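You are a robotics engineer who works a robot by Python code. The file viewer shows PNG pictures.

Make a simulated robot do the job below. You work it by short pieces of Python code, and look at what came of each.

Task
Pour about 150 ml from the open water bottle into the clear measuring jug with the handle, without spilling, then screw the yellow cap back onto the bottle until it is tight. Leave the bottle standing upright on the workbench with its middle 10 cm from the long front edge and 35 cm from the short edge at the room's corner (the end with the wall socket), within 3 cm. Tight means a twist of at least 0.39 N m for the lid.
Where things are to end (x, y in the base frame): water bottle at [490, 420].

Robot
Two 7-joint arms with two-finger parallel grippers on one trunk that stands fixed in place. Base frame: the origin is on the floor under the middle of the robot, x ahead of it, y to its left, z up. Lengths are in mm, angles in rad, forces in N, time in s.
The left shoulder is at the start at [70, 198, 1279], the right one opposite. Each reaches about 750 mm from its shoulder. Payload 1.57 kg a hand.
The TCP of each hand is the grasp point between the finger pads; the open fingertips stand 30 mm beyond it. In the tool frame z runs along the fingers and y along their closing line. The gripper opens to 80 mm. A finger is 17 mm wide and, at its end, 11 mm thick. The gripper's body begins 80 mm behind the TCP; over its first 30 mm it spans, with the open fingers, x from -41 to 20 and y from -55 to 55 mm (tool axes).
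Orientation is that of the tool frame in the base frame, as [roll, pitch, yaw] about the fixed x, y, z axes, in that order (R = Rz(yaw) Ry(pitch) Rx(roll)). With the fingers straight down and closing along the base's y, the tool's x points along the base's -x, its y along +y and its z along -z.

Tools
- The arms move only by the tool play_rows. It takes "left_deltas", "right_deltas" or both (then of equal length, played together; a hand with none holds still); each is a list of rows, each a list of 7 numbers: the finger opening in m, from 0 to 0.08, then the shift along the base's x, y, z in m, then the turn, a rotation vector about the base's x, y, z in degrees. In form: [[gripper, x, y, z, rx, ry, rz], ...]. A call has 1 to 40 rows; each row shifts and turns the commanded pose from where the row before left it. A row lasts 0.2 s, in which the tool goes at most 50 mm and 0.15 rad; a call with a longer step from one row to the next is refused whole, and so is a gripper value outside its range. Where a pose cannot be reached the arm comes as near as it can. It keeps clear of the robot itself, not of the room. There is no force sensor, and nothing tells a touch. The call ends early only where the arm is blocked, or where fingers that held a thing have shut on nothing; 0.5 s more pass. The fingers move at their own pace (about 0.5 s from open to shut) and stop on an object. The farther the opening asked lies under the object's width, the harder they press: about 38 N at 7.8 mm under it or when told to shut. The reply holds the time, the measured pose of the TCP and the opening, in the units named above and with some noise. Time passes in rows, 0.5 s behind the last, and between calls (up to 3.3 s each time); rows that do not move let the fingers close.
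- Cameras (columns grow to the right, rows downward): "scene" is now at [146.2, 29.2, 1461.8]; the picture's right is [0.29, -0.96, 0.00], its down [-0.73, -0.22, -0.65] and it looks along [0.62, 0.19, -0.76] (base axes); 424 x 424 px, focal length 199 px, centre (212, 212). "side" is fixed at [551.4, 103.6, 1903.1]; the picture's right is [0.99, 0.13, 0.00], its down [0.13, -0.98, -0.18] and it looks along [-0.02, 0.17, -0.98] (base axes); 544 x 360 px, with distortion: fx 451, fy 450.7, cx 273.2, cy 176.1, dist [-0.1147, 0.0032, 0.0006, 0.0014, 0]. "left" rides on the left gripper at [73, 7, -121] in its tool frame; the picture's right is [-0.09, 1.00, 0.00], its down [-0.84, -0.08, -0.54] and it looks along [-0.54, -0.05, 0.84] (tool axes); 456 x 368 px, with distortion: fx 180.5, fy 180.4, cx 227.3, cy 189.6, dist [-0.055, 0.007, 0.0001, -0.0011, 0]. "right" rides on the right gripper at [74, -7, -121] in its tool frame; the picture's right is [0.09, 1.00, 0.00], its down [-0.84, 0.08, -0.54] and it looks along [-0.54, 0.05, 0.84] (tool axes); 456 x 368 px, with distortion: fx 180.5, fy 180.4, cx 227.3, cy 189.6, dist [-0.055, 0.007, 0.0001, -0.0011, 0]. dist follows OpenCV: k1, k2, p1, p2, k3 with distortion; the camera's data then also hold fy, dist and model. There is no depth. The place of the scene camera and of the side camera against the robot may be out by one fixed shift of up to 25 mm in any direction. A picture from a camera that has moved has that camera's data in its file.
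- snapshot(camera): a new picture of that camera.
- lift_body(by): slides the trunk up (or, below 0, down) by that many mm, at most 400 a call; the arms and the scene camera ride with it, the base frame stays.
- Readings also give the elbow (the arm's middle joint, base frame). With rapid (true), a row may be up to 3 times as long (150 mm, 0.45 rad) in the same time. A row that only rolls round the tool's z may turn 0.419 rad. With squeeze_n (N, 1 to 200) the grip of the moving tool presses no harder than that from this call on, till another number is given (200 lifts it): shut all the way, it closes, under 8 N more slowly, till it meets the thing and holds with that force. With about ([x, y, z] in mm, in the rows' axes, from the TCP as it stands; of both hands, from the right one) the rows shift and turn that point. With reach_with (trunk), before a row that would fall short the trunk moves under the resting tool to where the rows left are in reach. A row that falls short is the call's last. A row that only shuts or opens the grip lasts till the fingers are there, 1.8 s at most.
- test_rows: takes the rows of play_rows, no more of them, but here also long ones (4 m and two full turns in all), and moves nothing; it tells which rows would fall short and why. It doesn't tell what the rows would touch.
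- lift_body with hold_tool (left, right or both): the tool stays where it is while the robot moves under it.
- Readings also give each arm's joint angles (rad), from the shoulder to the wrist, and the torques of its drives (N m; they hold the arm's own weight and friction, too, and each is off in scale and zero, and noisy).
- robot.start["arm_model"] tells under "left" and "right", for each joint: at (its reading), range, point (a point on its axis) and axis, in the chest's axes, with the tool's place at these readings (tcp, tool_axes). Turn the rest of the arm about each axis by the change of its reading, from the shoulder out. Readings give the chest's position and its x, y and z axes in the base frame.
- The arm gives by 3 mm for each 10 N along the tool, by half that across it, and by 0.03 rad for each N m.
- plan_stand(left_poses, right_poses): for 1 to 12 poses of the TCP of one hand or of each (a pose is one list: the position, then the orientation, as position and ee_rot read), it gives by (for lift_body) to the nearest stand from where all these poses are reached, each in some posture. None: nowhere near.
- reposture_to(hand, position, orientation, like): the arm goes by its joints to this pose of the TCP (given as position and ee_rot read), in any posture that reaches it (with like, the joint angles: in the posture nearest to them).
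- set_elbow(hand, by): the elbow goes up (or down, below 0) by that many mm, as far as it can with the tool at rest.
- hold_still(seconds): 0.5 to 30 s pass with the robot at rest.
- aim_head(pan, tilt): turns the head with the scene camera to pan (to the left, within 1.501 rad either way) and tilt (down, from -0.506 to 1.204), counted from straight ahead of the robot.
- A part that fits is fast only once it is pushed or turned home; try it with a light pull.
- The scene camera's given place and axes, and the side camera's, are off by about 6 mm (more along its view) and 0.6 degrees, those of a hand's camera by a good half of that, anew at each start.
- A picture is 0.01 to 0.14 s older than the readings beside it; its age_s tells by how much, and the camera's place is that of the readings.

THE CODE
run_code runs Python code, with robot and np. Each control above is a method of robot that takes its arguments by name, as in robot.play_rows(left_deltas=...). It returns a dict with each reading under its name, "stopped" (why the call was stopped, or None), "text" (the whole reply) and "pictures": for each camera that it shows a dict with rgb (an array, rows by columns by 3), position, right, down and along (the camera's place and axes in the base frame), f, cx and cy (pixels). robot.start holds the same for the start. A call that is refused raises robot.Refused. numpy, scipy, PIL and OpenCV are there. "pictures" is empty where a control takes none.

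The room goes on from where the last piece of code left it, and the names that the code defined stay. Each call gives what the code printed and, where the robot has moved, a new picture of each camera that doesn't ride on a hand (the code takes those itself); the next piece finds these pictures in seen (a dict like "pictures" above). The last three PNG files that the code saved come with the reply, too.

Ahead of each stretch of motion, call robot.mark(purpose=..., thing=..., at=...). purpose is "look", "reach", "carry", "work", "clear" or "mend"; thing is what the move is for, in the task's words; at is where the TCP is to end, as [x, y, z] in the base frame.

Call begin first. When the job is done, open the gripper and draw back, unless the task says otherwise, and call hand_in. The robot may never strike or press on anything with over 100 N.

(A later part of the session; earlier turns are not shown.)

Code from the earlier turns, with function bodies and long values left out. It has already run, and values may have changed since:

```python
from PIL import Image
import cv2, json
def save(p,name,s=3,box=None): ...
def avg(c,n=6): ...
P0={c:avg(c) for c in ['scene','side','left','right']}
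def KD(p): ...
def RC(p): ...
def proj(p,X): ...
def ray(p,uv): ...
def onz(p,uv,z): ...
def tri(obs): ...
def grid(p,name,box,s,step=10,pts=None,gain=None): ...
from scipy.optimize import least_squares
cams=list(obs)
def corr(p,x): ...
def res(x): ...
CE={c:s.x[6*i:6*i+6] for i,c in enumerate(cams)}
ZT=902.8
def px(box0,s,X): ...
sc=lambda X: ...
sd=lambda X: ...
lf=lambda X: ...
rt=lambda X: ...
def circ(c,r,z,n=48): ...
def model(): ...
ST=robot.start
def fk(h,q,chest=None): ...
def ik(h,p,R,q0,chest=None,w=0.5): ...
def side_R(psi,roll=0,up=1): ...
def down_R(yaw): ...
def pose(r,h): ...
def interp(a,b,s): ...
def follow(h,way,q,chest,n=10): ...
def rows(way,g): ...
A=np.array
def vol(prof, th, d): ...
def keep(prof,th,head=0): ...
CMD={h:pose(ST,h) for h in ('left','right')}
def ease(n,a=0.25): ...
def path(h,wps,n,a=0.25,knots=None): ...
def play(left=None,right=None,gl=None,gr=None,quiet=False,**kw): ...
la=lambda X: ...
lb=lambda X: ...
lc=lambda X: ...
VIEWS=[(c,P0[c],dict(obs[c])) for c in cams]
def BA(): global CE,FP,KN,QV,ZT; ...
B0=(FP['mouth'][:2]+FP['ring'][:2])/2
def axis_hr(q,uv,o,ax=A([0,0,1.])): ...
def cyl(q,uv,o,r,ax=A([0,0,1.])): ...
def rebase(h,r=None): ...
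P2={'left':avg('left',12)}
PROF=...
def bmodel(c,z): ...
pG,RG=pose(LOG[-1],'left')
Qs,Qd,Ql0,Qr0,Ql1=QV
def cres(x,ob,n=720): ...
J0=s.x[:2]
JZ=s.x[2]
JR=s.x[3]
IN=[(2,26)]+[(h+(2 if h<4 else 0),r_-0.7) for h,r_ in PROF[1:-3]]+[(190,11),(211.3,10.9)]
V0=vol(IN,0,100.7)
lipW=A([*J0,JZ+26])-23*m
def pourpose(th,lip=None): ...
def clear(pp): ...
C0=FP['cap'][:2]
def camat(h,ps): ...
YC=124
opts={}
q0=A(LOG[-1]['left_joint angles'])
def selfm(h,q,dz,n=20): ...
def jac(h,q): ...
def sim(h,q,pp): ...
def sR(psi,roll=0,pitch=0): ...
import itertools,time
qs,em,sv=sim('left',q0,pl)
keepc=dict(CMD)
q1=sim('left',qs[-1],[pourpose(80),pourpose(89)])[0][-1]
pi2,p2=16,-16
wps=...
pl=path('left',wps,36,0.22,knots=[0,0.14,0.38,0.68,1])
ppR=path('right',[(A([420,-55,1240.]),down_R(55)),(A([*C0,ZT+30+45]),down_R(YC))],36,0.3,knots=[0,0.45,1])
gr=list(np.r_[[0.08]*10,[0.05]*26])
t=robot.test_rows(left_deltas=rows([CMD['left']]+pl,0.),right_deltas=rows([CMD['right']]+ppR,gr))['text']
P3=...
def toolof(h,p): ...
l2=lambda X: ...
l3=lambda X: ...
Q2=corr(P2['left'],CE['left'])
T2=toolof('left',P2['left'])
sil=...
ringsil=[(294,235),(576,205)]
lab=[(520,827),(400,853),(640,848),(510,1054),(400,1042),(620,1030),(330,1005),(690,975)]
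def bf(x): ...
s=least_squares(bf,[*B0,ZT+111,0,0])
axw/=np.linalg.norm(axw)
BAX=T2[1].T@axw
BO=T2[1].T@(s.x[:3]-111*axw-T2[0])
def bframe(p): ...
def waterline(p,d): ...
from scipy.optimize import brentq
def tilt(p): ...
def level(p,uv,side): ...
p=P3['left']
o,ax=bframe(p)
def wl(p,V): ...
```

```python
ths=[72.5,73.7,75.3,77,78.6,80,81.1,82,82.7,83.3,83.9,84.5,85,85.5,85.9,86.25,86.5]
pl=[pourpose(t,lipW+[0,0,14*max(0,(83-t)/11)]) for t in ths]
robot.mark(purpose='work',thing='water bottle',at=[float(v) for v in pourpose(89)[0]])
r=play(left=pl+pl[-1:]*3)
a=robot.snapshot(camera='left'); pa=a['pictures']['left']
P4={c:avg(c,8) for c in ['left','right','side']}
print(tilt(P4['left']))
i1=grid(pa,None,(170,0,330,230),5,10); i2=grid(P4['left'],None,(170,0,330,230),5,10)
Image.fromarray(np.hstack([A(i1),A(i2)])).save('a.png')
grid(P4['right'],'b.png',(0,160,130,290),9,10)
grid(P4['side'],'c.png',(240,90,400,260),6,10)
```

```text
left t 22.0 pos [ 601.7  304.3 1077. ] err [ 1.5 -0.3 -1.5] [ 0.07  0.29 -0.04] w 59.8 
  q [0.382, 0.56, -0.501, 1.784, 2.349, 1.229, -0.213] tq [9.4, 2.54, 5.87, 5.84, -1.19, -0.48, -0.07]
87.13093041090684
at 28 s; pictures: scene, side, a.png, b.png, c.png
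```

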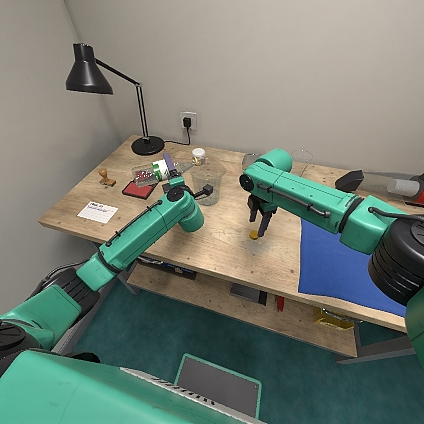

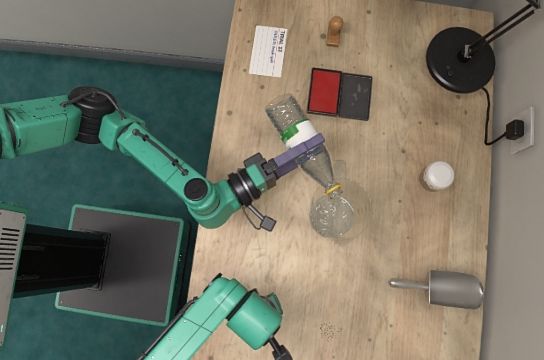

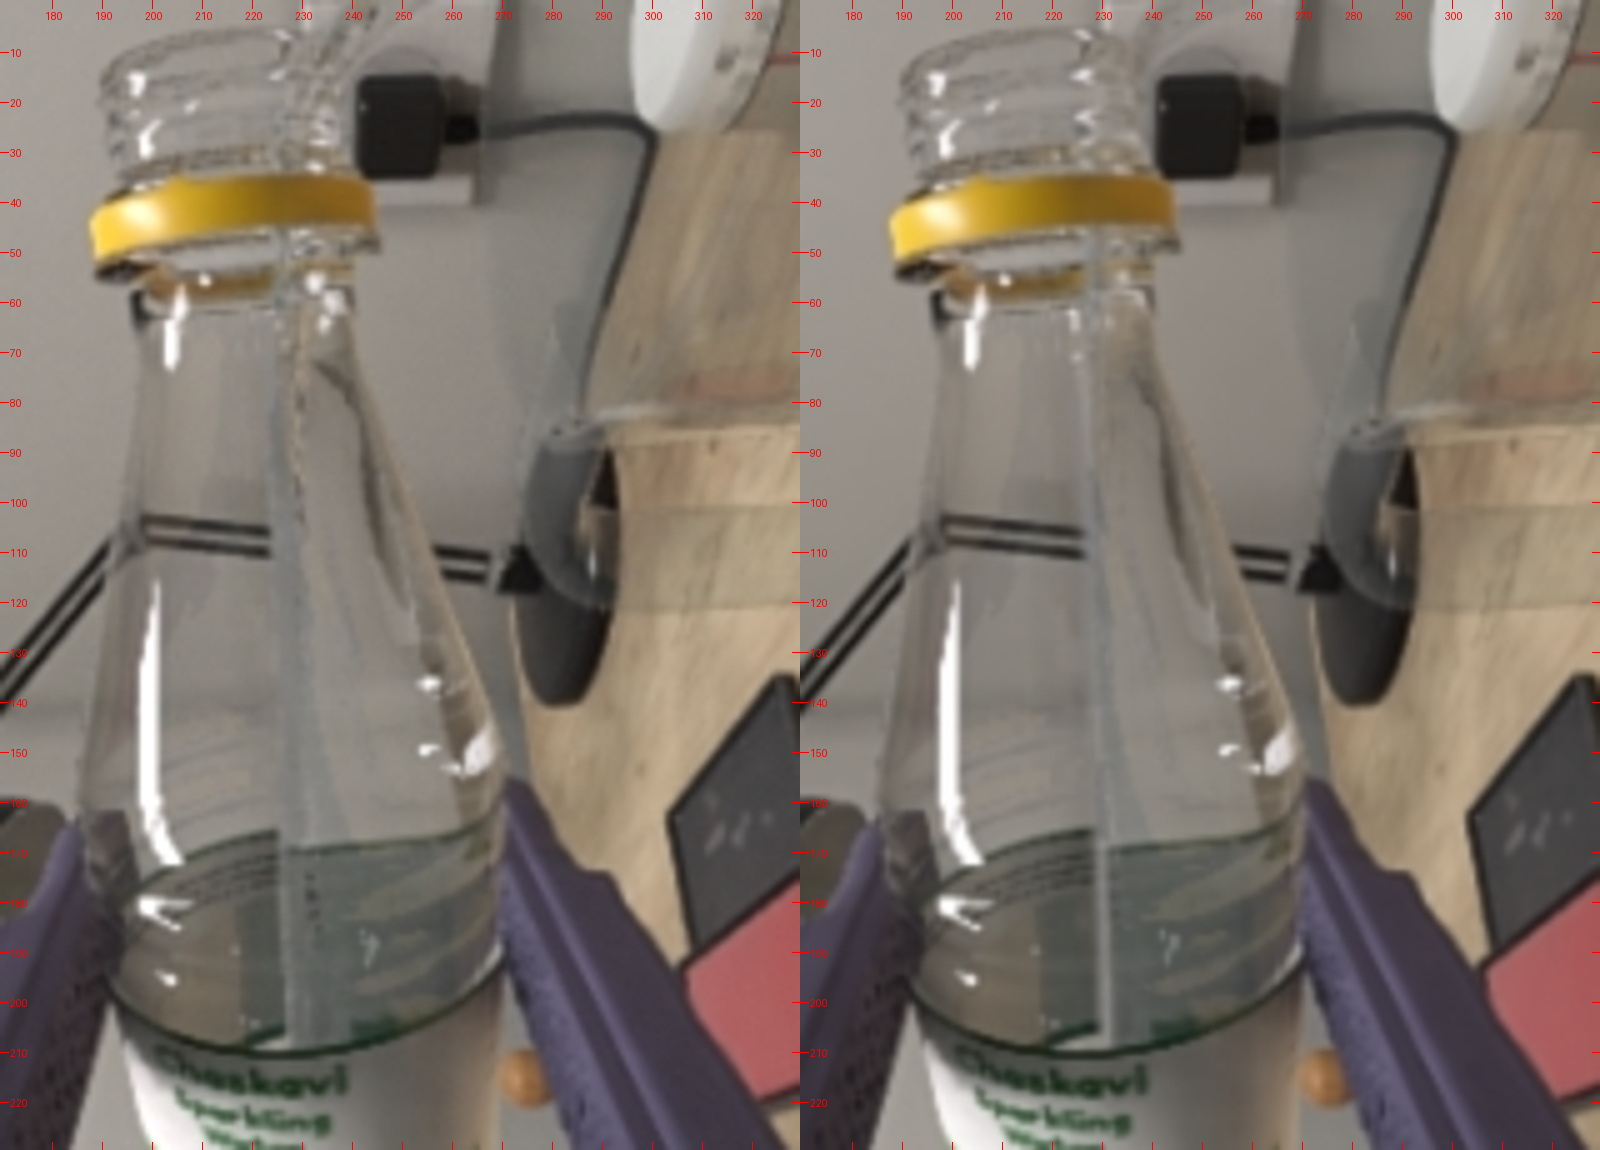

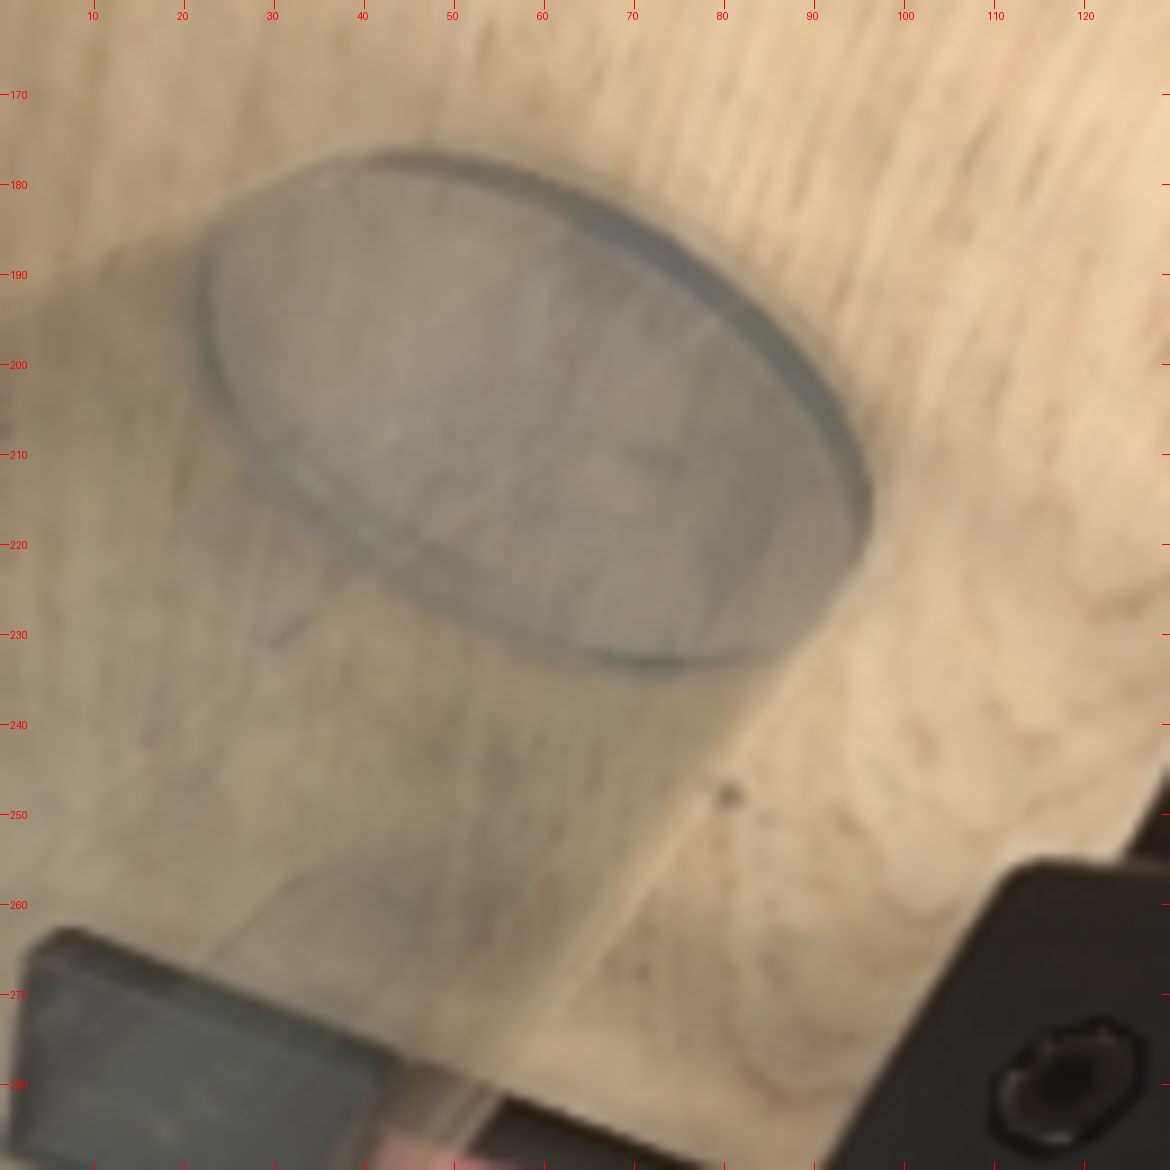

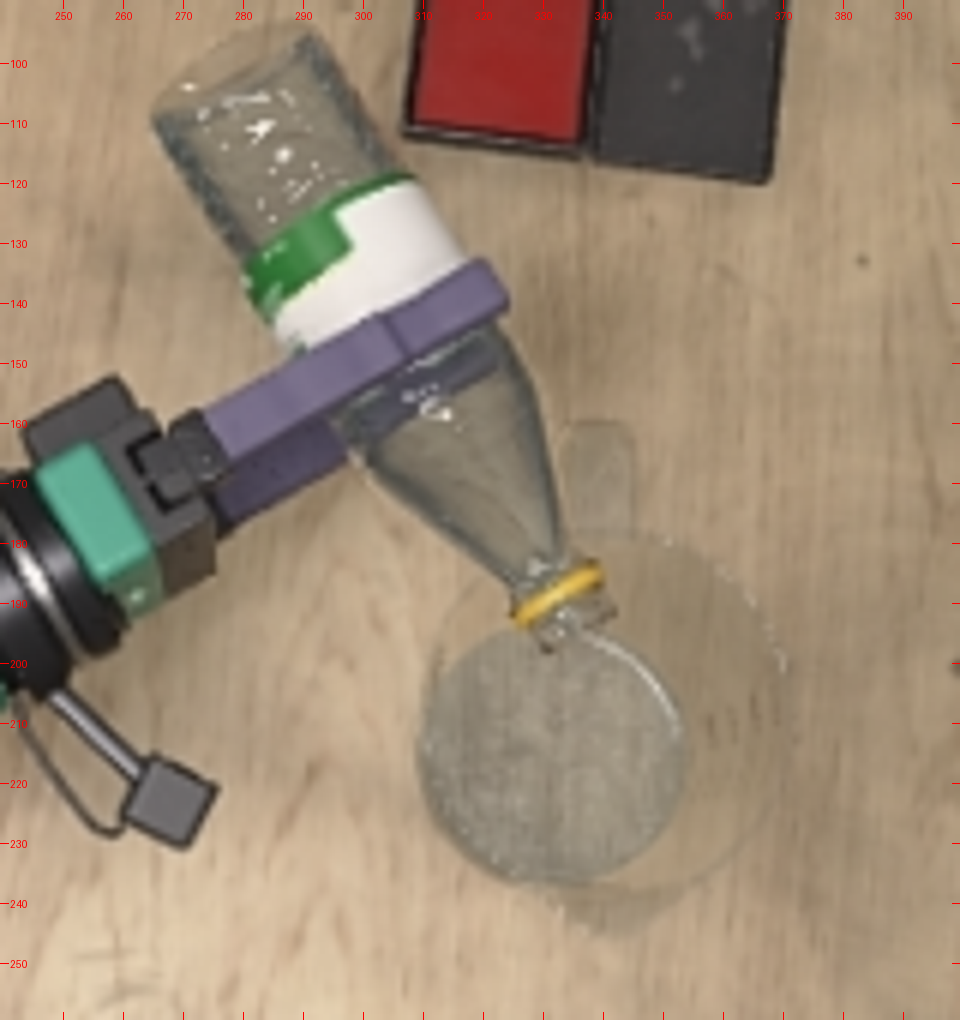

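```python
P5={c:avg(c,3) for c in ['left','right']}
p=P5['left']; ql=corr(p,CE['left']); print(tilt(p),keep(IN,tilt(p)))
i1=grid(p,None,(190,0,280,215),7,10); i2=grid(p,None,(190,0,280,215),7,10,proj(ql,np.vstack([wl(p,V0-100)])))
Image.fromarray(np.hstack([A(i1),A(i2)])).save('a.png')
grid(P5['right'],'b.png',(0,160,130,260),11,10,gain=(145,2))
grid(P3['right'],'c.png',(0,160,130,260),11,10,gain=(155,2.5))
```

```text
87.14260718386251 184.7607414500172
at 33 s; pictures: a.png, b.png, c.png
```

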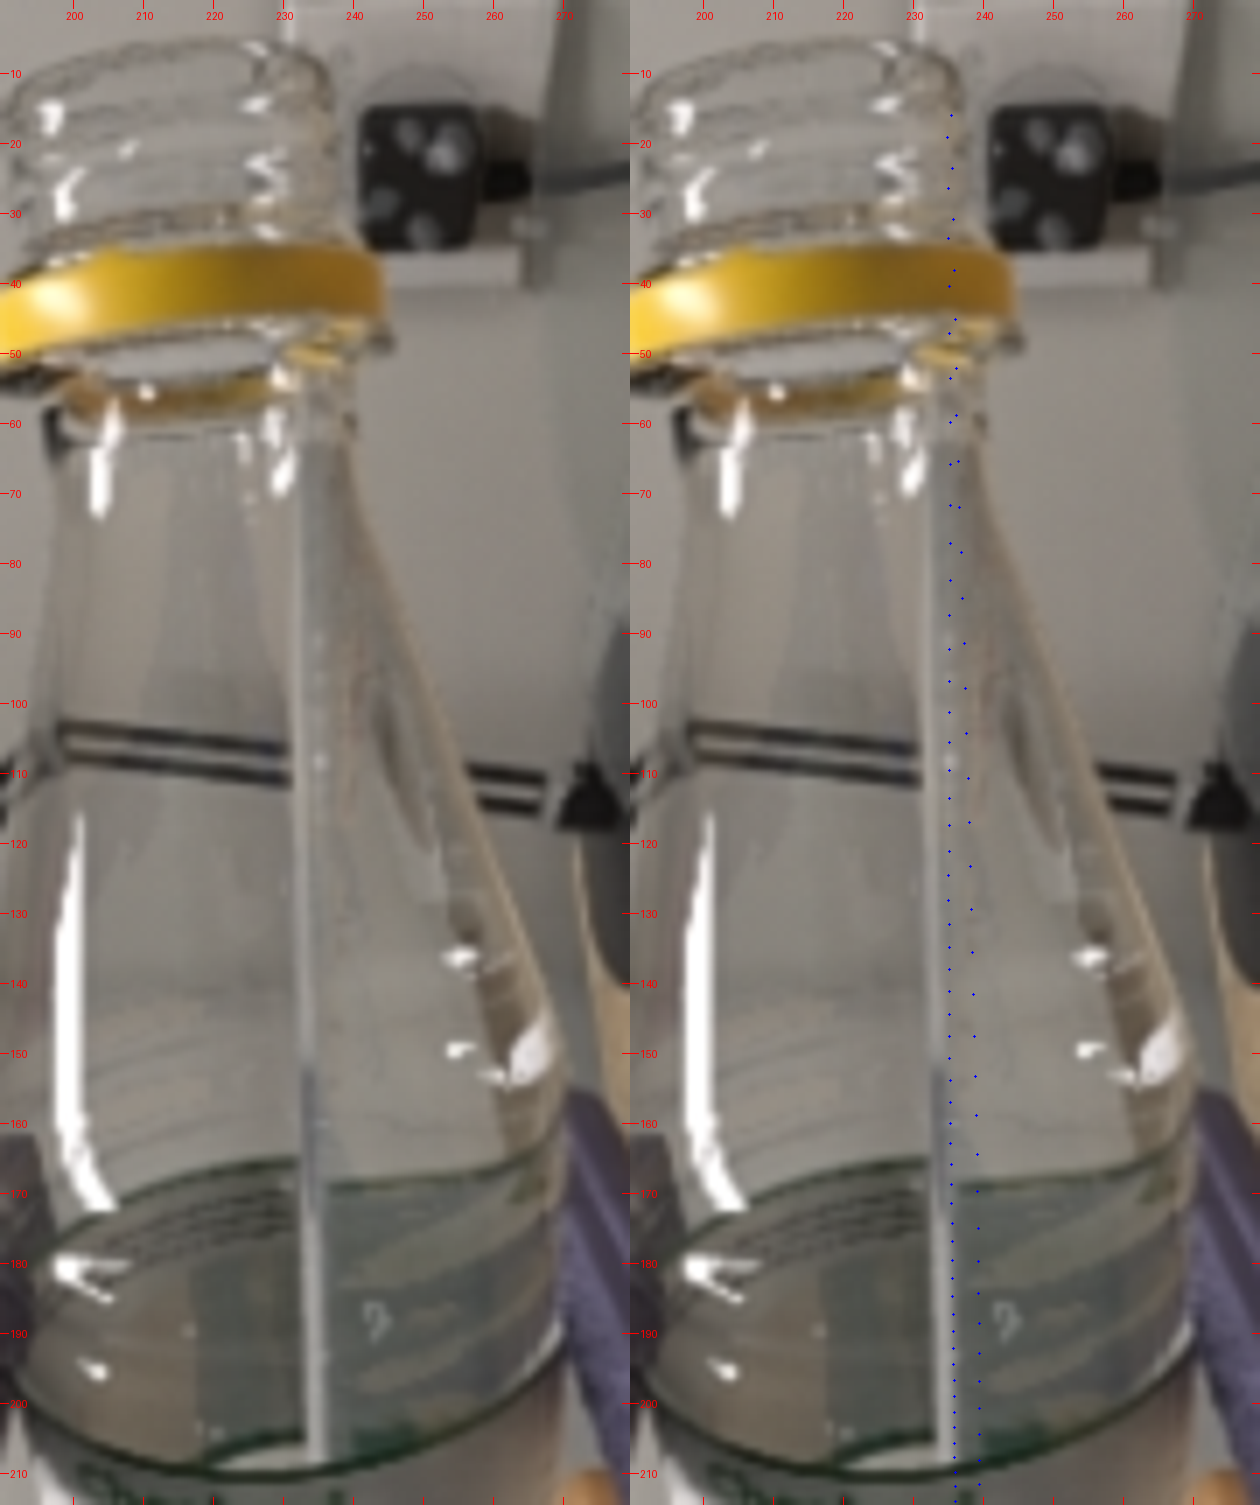

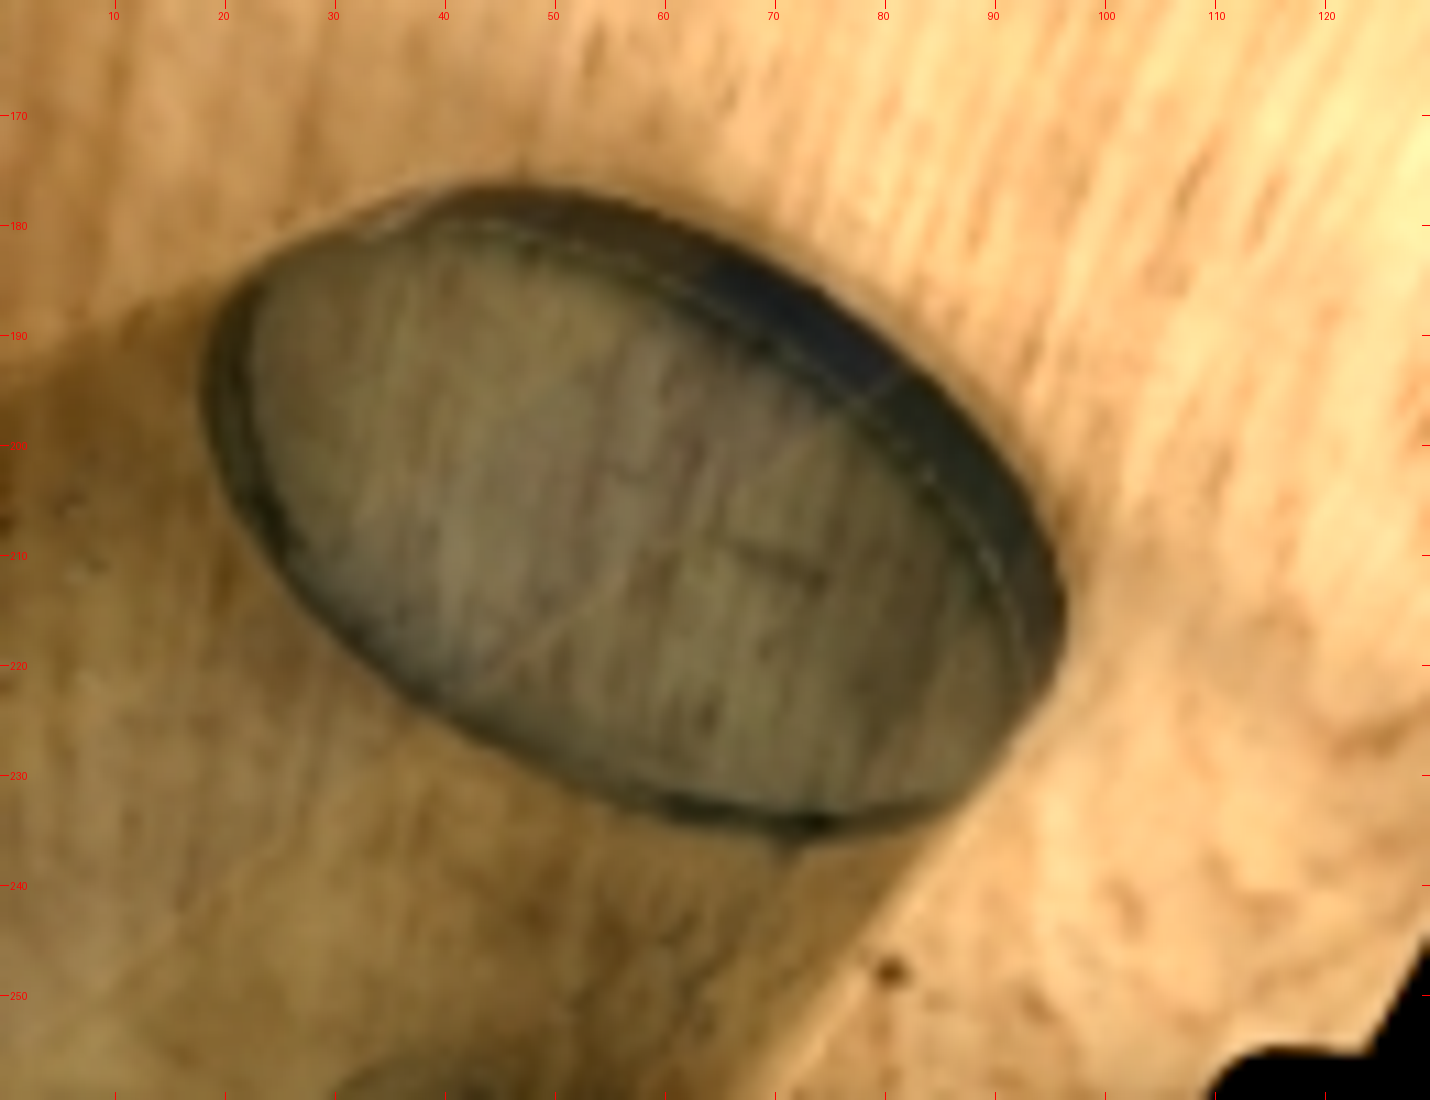

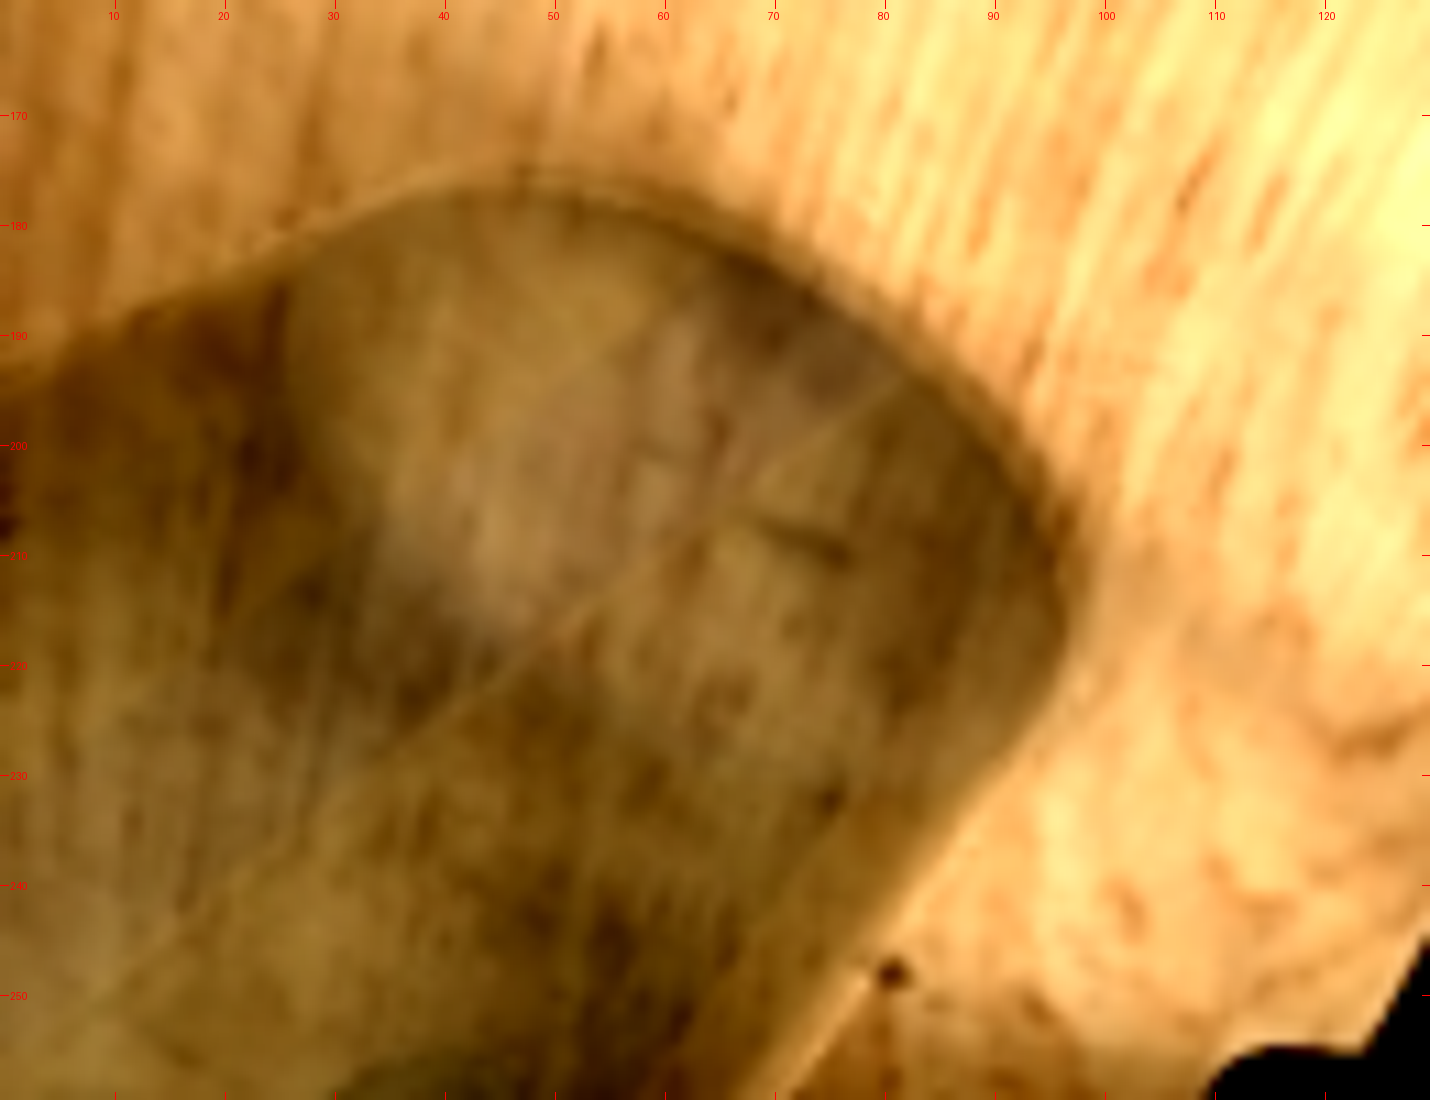

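```python
l5=lambda X:px((190,0),7,X); r5=lambda X:px((0,160),11,X)
for X,sd_ in [((328,1440),'n'),((326,1190),'n'),((299,1160),'f'),((305,1430),'f'),((292,760),'f')]: print(X,sd_,level(P5['left'],l5(X),sd_))
qr=corr(P5['right'],CE['right'])
botp=[(qr,r5(X)) for X in [(500,185),(620,203),(760,265),(900,370),(1000,478),(1055,570),(1067,630)]]
def jugfit(far,near):
    f_=[(qr,r5(X)) for X in far+near]
    s=least_squares(lambda x:np.r_[cres([x[0],x[1],ZT+2.5,x[2]],botp),cres([x[0],x[1],ZT+2.5+x[3],x[2]+0.075*x[3]],f_)],[*J0,46,12],diff_step=1e-4)
    rm=s.x[2]+0.0375*s.x[3]; print(s.x,s.fun.round(1),'ml',np.pi*rm*rm*s.x[3]/1000)
jugfit([(200,380),(215,470),(290,600),(400,705),(550,790),(700,835),(820,842),(920,828)],[(520,226),(700,298),(850,400),(990,565)])
for t in (88,89,90,91,92,93): print(t,[round(293-keep(IN,t,hd)) for hd in (0,2,3,4,5,6,7)])
for X in [(278,835),(285,1030)]: print('first',level(pa,px((170,0),5,X),'f'))
for X in [(295,835),(300,1030)]: print('P4',level(P4['left'],px((170,0),5,X),'f'))
```

```text
(328, 1440) n (np.float64(1.9), 209)
(326, 1190) n (np.float64(1.8), 207)
(299, 1160) f (np.float64(2.9), 219)
(305, 1430) f (np.float64(3.0), 219)
(292, 760) f (np.float64(2.8), 217)
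[682.047 210.127  49.433   8.898] [ 0.2  0.5  0.1 -0.6 -0.4  0.3  0.3 -0.8 -0.4  0.4  0.8  0.6  0.1 -0.5
 -0.2  0.5  0.1 -0.1 -0.2] ml 69.23484711931927
88 [127, 107, 96, 85, 75, 64, 53]
89 [149, 128, 118, 108, 97, 86, 76]
90 [170, 150, 140, 130, 119, 109, 98]
91 [190, 171, 161, 151, 141, 130, 120]
92 [209, 191, 182, 172, 162, 152, 141]
93 [227, 210, 201, 192, 182, 172, 162]
first (np.float64(9.6), 290)
first (np.float64(10.1), 295)
P4 (np.float64(6.4), 256)
P4 (np.float64(6.9), 261)
at 33 s; pictures: none, as the robot has not moved
```

```python
r3=lambda X:px((0,100),5,X)
VIEWS.append(('right',P3['right'],dict(F=r5((891,972)),G=r3((1384,386)),cap=r3((1131,271)))))
q=corr(P3['right'],CE['right'])
print({k:proj(q,FP[k])[0].round(1) for k in FP})
def ortho(q,x0,x1,y0,y1,z,s=1.0):
    xs=np.arange(x0,x1,s); ys=np.arange(y1,y0,-s); X,Y=np.meshgrid(xs,ys); W=np.c_[X.ravel(),Y.ravel(),np.full(X.size,z)]
    uv=proj(q,W).astype(np.float32).reshape(*X.shape,2); return cv2.remap(A(q['rgb'],np.float32),uv[...,0],uv[...,1],cv2.INTER_CUBIC)
o1=ortho(q,380,950,-200,350,ZT,.7); o2=ortho(Qd,380,950,-200,350,ZT,.7)
save(np.clip((np.hstack([o1,o2])-160)*1.8+140,0,255),'a.png',1)
grid(P3['right'],'b.png',(0,0,456,280),4,20)
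P6={c:avg(c,2) for c in ['left','right']}
def edge(p):
    g=A(p['rgb'],float).mean(2); out=[]
    for v0 in (182,188,194):
        pr=g[v0:v0+6,222:262].mean(0); d=np.diff(pr); i=np.argmax(d[1:-1])+1
        u=222+i+.5+0.5*(d[i-1]-d[i+1])/(d[i-1]-2*d[i]+d[i+1]); out.append((u,v0+2.5,d[i]))
    return out
for p in (P5['left'],P6['left']): print([(round(u,1),round(d),level(p,(u,v),'f')[1],level(p,(u,v),'n')[1]) for u,v,d in edge(p)])
```

```text
{'A': array([160.4, 312.7]), 'B': array([123.2, 314.1]), 'C': array([224.5, 272.4]), 'D': array([307.8, 201.6]), 'E': array([370.9, 115.4]), 'F': array([ 81.2, 248.4]), 'G': array([275.8, 179.6]), 'c1': array([115.9, 334.9]), 'c2': array([ 89.6, 327.5]), 'c3': array([103.3, 312.8]), 'c4': array([132.1, 322. ]), 't1': array([ 132.7, -305. ]), 't2': array([411.3, 138.6]), 't3': array([-20441. ,  59982.2]), 'H': array([126.4, 342. ]), 'cap': array([226.2, 155.6]), 'mouth': array([111.7, 508.4]), 'ring': array([126.6, 453.6])}
[(np.float64(232.7), 47, 219, 230), (np.float64(233.1), 41, 216, 228), (np.float64(233.2), 45, 216, 229)]
[(np.float64(233.2), 45, 214, 227), (np.float64(233.3), 49, 213, 227), (np.float64(233.4), 52, 214, 228)]
at 38 s; pictures: a.png, b.png
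```

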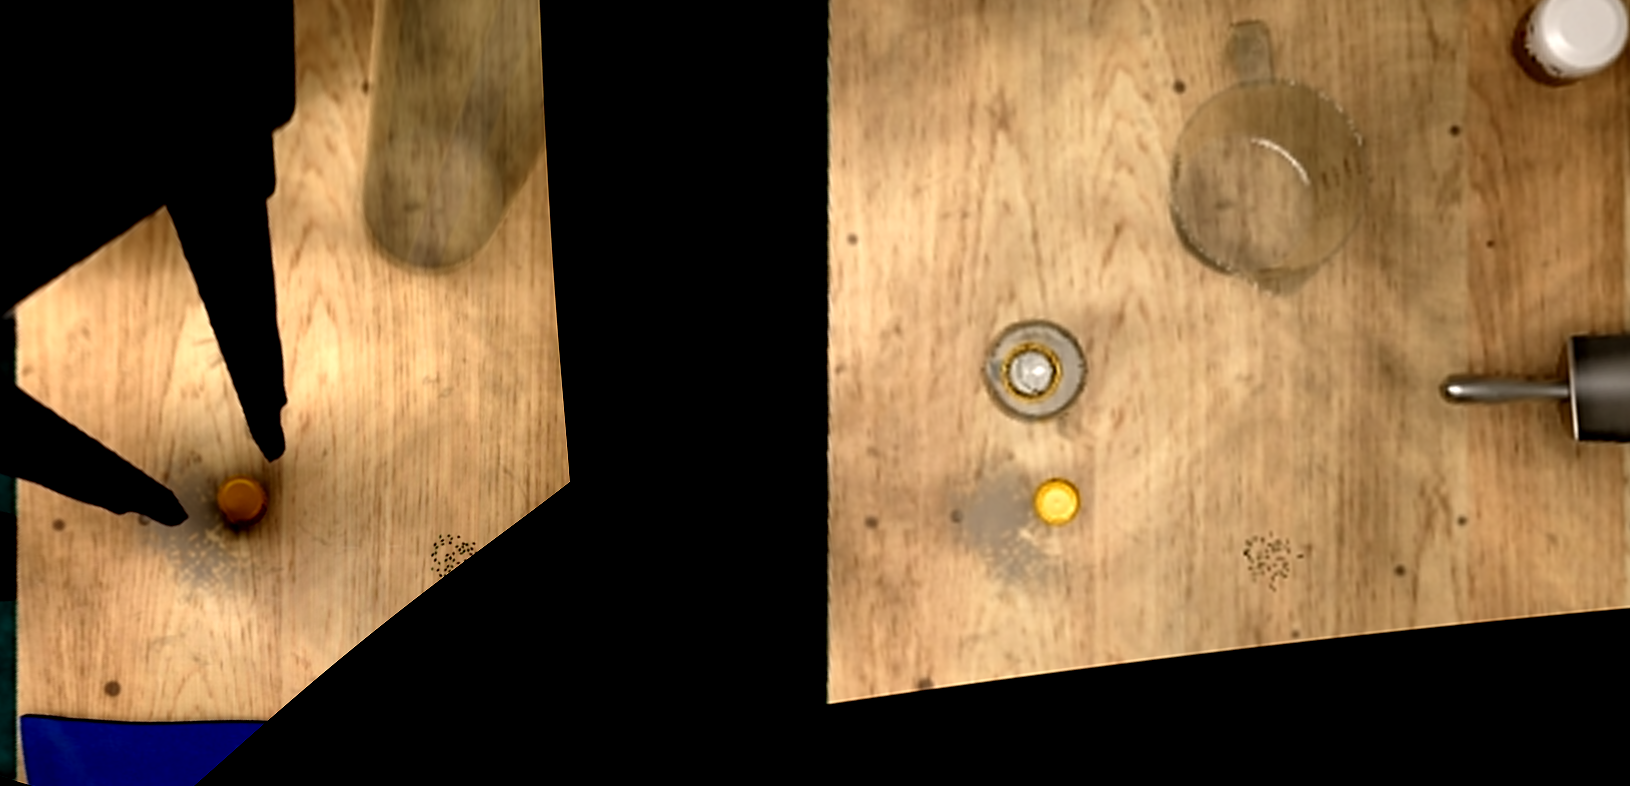

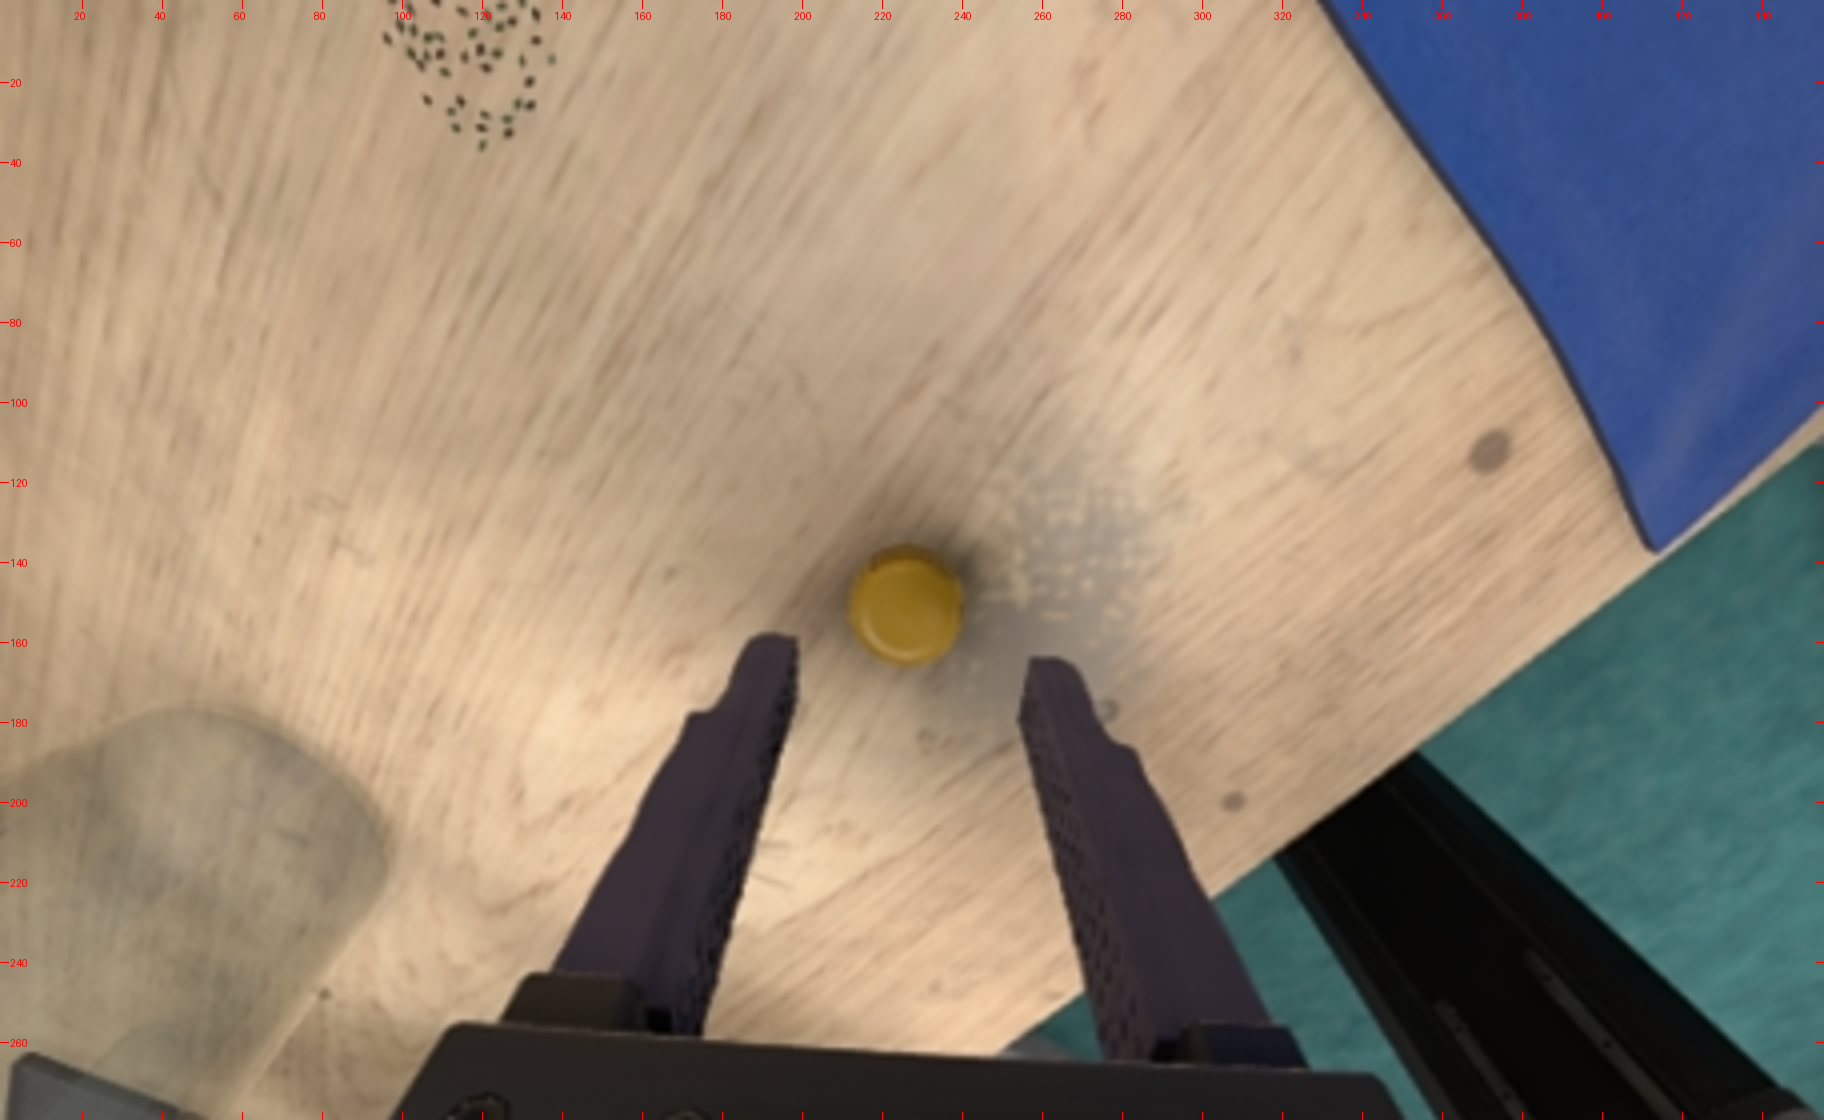

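```python
r4=lambda X:px((0,0),4,X)
VIEWS[-1]=('right',P3['right'],dict(F=r5((891,972)),G=r4((1105,710)),D=r4((1233,801)),E=r4((1490,451)),t2=r4((1655,553)),cap=r3((1131,267))))
BA()
qr=QV[5]; print({k:(proj(qr,FP[k])[0]-v).round(1) for k,v in VIEWS[5][2].items()})
Qs,Qd,Ql0,Qr0,Ql1=QV[:5]
rimobs=[(Qd,sd(X)) for X in [(850,226),(930,241),(1002,279),(1045,324),(1085,405),(1097,500),(1030,648),(728,684),(650,608),(610,515),(630,358),(700,272)]]
rimobs+=[(Ql1,lb(X)) for X in [(625,160),(738,243),(266,300),(400,220),(400,312),(850,117),(900,205)]]+[(Qs,sc(X)) for X in [(435,160),(444,413),(580,190)]]
s=least_squares(cres,[676,209,1046,58],args=(rimobs,),diff_step=1e-4); print('rim',s.x); J1=s.x[:2]
botp=[(qr,r5(X)) for X in [(500,185),(620,203),(760,265),(900,370),(1000,478),(1055,570),(1067,630)]]
far=[(200,380),(215,470),(290,600),(400,705),(550,790),(700,835),(820,842),(920,828)];near=[(520,226),(700,298),(850,400),(990,565)]
jugfit(far,near)
for nm,ob in (('bot',botp),('surf',[(qr,r5(X)) for X in far+near])):
    s=least_squares(lambda x:cres([*J1,ZT+x[0],x[1]],ob),[10,47],diff_step=1e-3); print(nm,s.x,s.fun.round(1))
oj=A([*J1,ZT])
for nm,X,rr_ in [('1000',(755,268),57),('750',(802,402),54.5),('500',(852,540),52),('375',(895,600),50.5),('250',(900,670),49.5),('125',(945,738),48)]: print(nm,cyl(Ql1,lb(X),oj,rr_)[1][2].round(1))
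```

```text
cost 26.851559922717165 ZT 901.1514626591705 1.373937629392548
scene [ 4.165  1.607 -8.822 -0.01   0.001  0.001]
side [ 3.312  4.969  5.849  0.    -0.009 -0.   ]
left [-0.5   -0.689  1.825  0.006  0.    -0.002]
right [ 0.04  -0.056  1.942 -0.007  0.005 -0.001]
cap [550.9  -0.6 912. ]
mouth [ 537.6   91.3 1112.5]
ring [ 537.7   91.2 1099.8]
{'F': array([-0. , -0.3]), 'G': array([0.1, 0.4]), 'D': array([0.2, 0.2]), 'E': array([0.1, 0.1]), 't2': array([-0.4, -1.2]), 'cap': array([-0.,  0.])}
rim [ 678.879  206.961 1045.26    58.935]
[681.457 211.246  49.444   8.886] [ 0.1  0.5  0.1 -0.6 -0.4  0.3  0.3 -0.8 -0.3  0.4  0.8  0.6  0.1 -0.5
 -0.3  0.5  0.1 -0.1 -0.2] ml 69.1668721651764
bot [ 7.749 50.351] [ 0.4  0.9  0.5 -0.3 -0.5 -0.3 -0.6]
surf [14.644 49.323] [-0.   0.1  0.5  0.8  0.4 -0.3 -1.  -1.   1.   0.3 -0.1 -0.5]
1000 120.7
750 94.9
500 66.4
375 52.5
250 37.8
125 20.9
at 38 s; pictures: none, as the robot has not moved
```

```python
robot.mark(purpose='work',thing='water bottle',at=[float(v) for v in pourpose(90.5)[0]])
pl=[pourpose(t,lipW-[0,0,(t-86.5)]) for t in [86.9,87.7,88.6,89.4,90.1,90.5]]
r=play(left=pl)
hist=[]
for i in range(45):
    p=robot.snapshot(camera='left')['pictures']['left']
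    e=edge(p); V=float(np.median([level(p,(u,v),'f')[1] for u,v,d in e])); hist.append((round(V),round(e[1][0],1),round(e[1][2])))
    if V<=147 and i>1: break
PL=p
pl=[pourpose(t,lipW+[0,0,z]) for t,z in [(89,-3),(86,0),(82,4),(78,9),(75,12),(74,13)]]
r=play(left=pl)
print(tilt(PL),hist)
P7={c:avg(c,4) for c in ['side','right','left']}
i1=grid(PL,None,(190,0,290,260),5,10); i2=grid(P7['left'],None,(190,0,290,260),5,10)
Image.fromarray(np.hstack([A(i1),A(i2)])).save('a.png')
grid(P7['right'],'b.png',(0,160,130,260),11,10,gain=(145,2))
grid(P7['side'],'c.png',(240,90,400,260),6,10)
```

```text
left t 39.2 pos [ 599.1  304.1 1080.9] err [-1.6  0.1 -0.6] [ 0.24  0.28 -0.14] w 60.1 
  q [0.386, 0.574, -0.511, 1.796, 2.358, 1.243, -0.286] tq [9.29, 2.36, 5.58, 5.35, -1.16, -0.4, -0.06]
left t 46.9 pos [ 599.7  302.5 1070.4] err [-1.2 -1.2  0.9] [-0.27  0.36 -0.1 ] w 60.0 
  q [0.34, 0.515, -0.457, 1.777, 2.309, 1.192, -0.009] tq [8.72, 1.85, 5.23, 5.83, -0.86, -0.37, -0.11]
91.39981829973132 [(225, np.float64(233.4), 40), (210, np.float64(234.6), 24), (208, np.float64(235.1), 20), (201, np.float64(235.6), 20), (188, np.float64(236.8), 21), (187, np.float64(236.9), 37), (179, np.float64(237.5), 36), (175, np.float64(238.2), 22), (173, np.float64(238.2), 24), (174, np.float64(238.1), 38), (171, np.float64(238.4), 38), (169, np.float64(238.2), 19), (162, np.float64(239.3), 28), (163, np.float64(239.2), 32), (166, np.float64(239.0), 29), (159, np.float64(239.3), 30), (155, np.float64(240.2), 28), (160, np.float64(239.5), 33), (158, np.float64(239.5), 32), (151, np.float64(240.3), 38), (150, np.float64(240.5), 36), (154, np.float64(240.2), 27), (149, np.float64(240.5), 38), (148, np.float64(240.6), 36), (146, np.float64(240.8), 31)]
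at 47 s; pictures: scene, side, a.png, b.png, c.png
```

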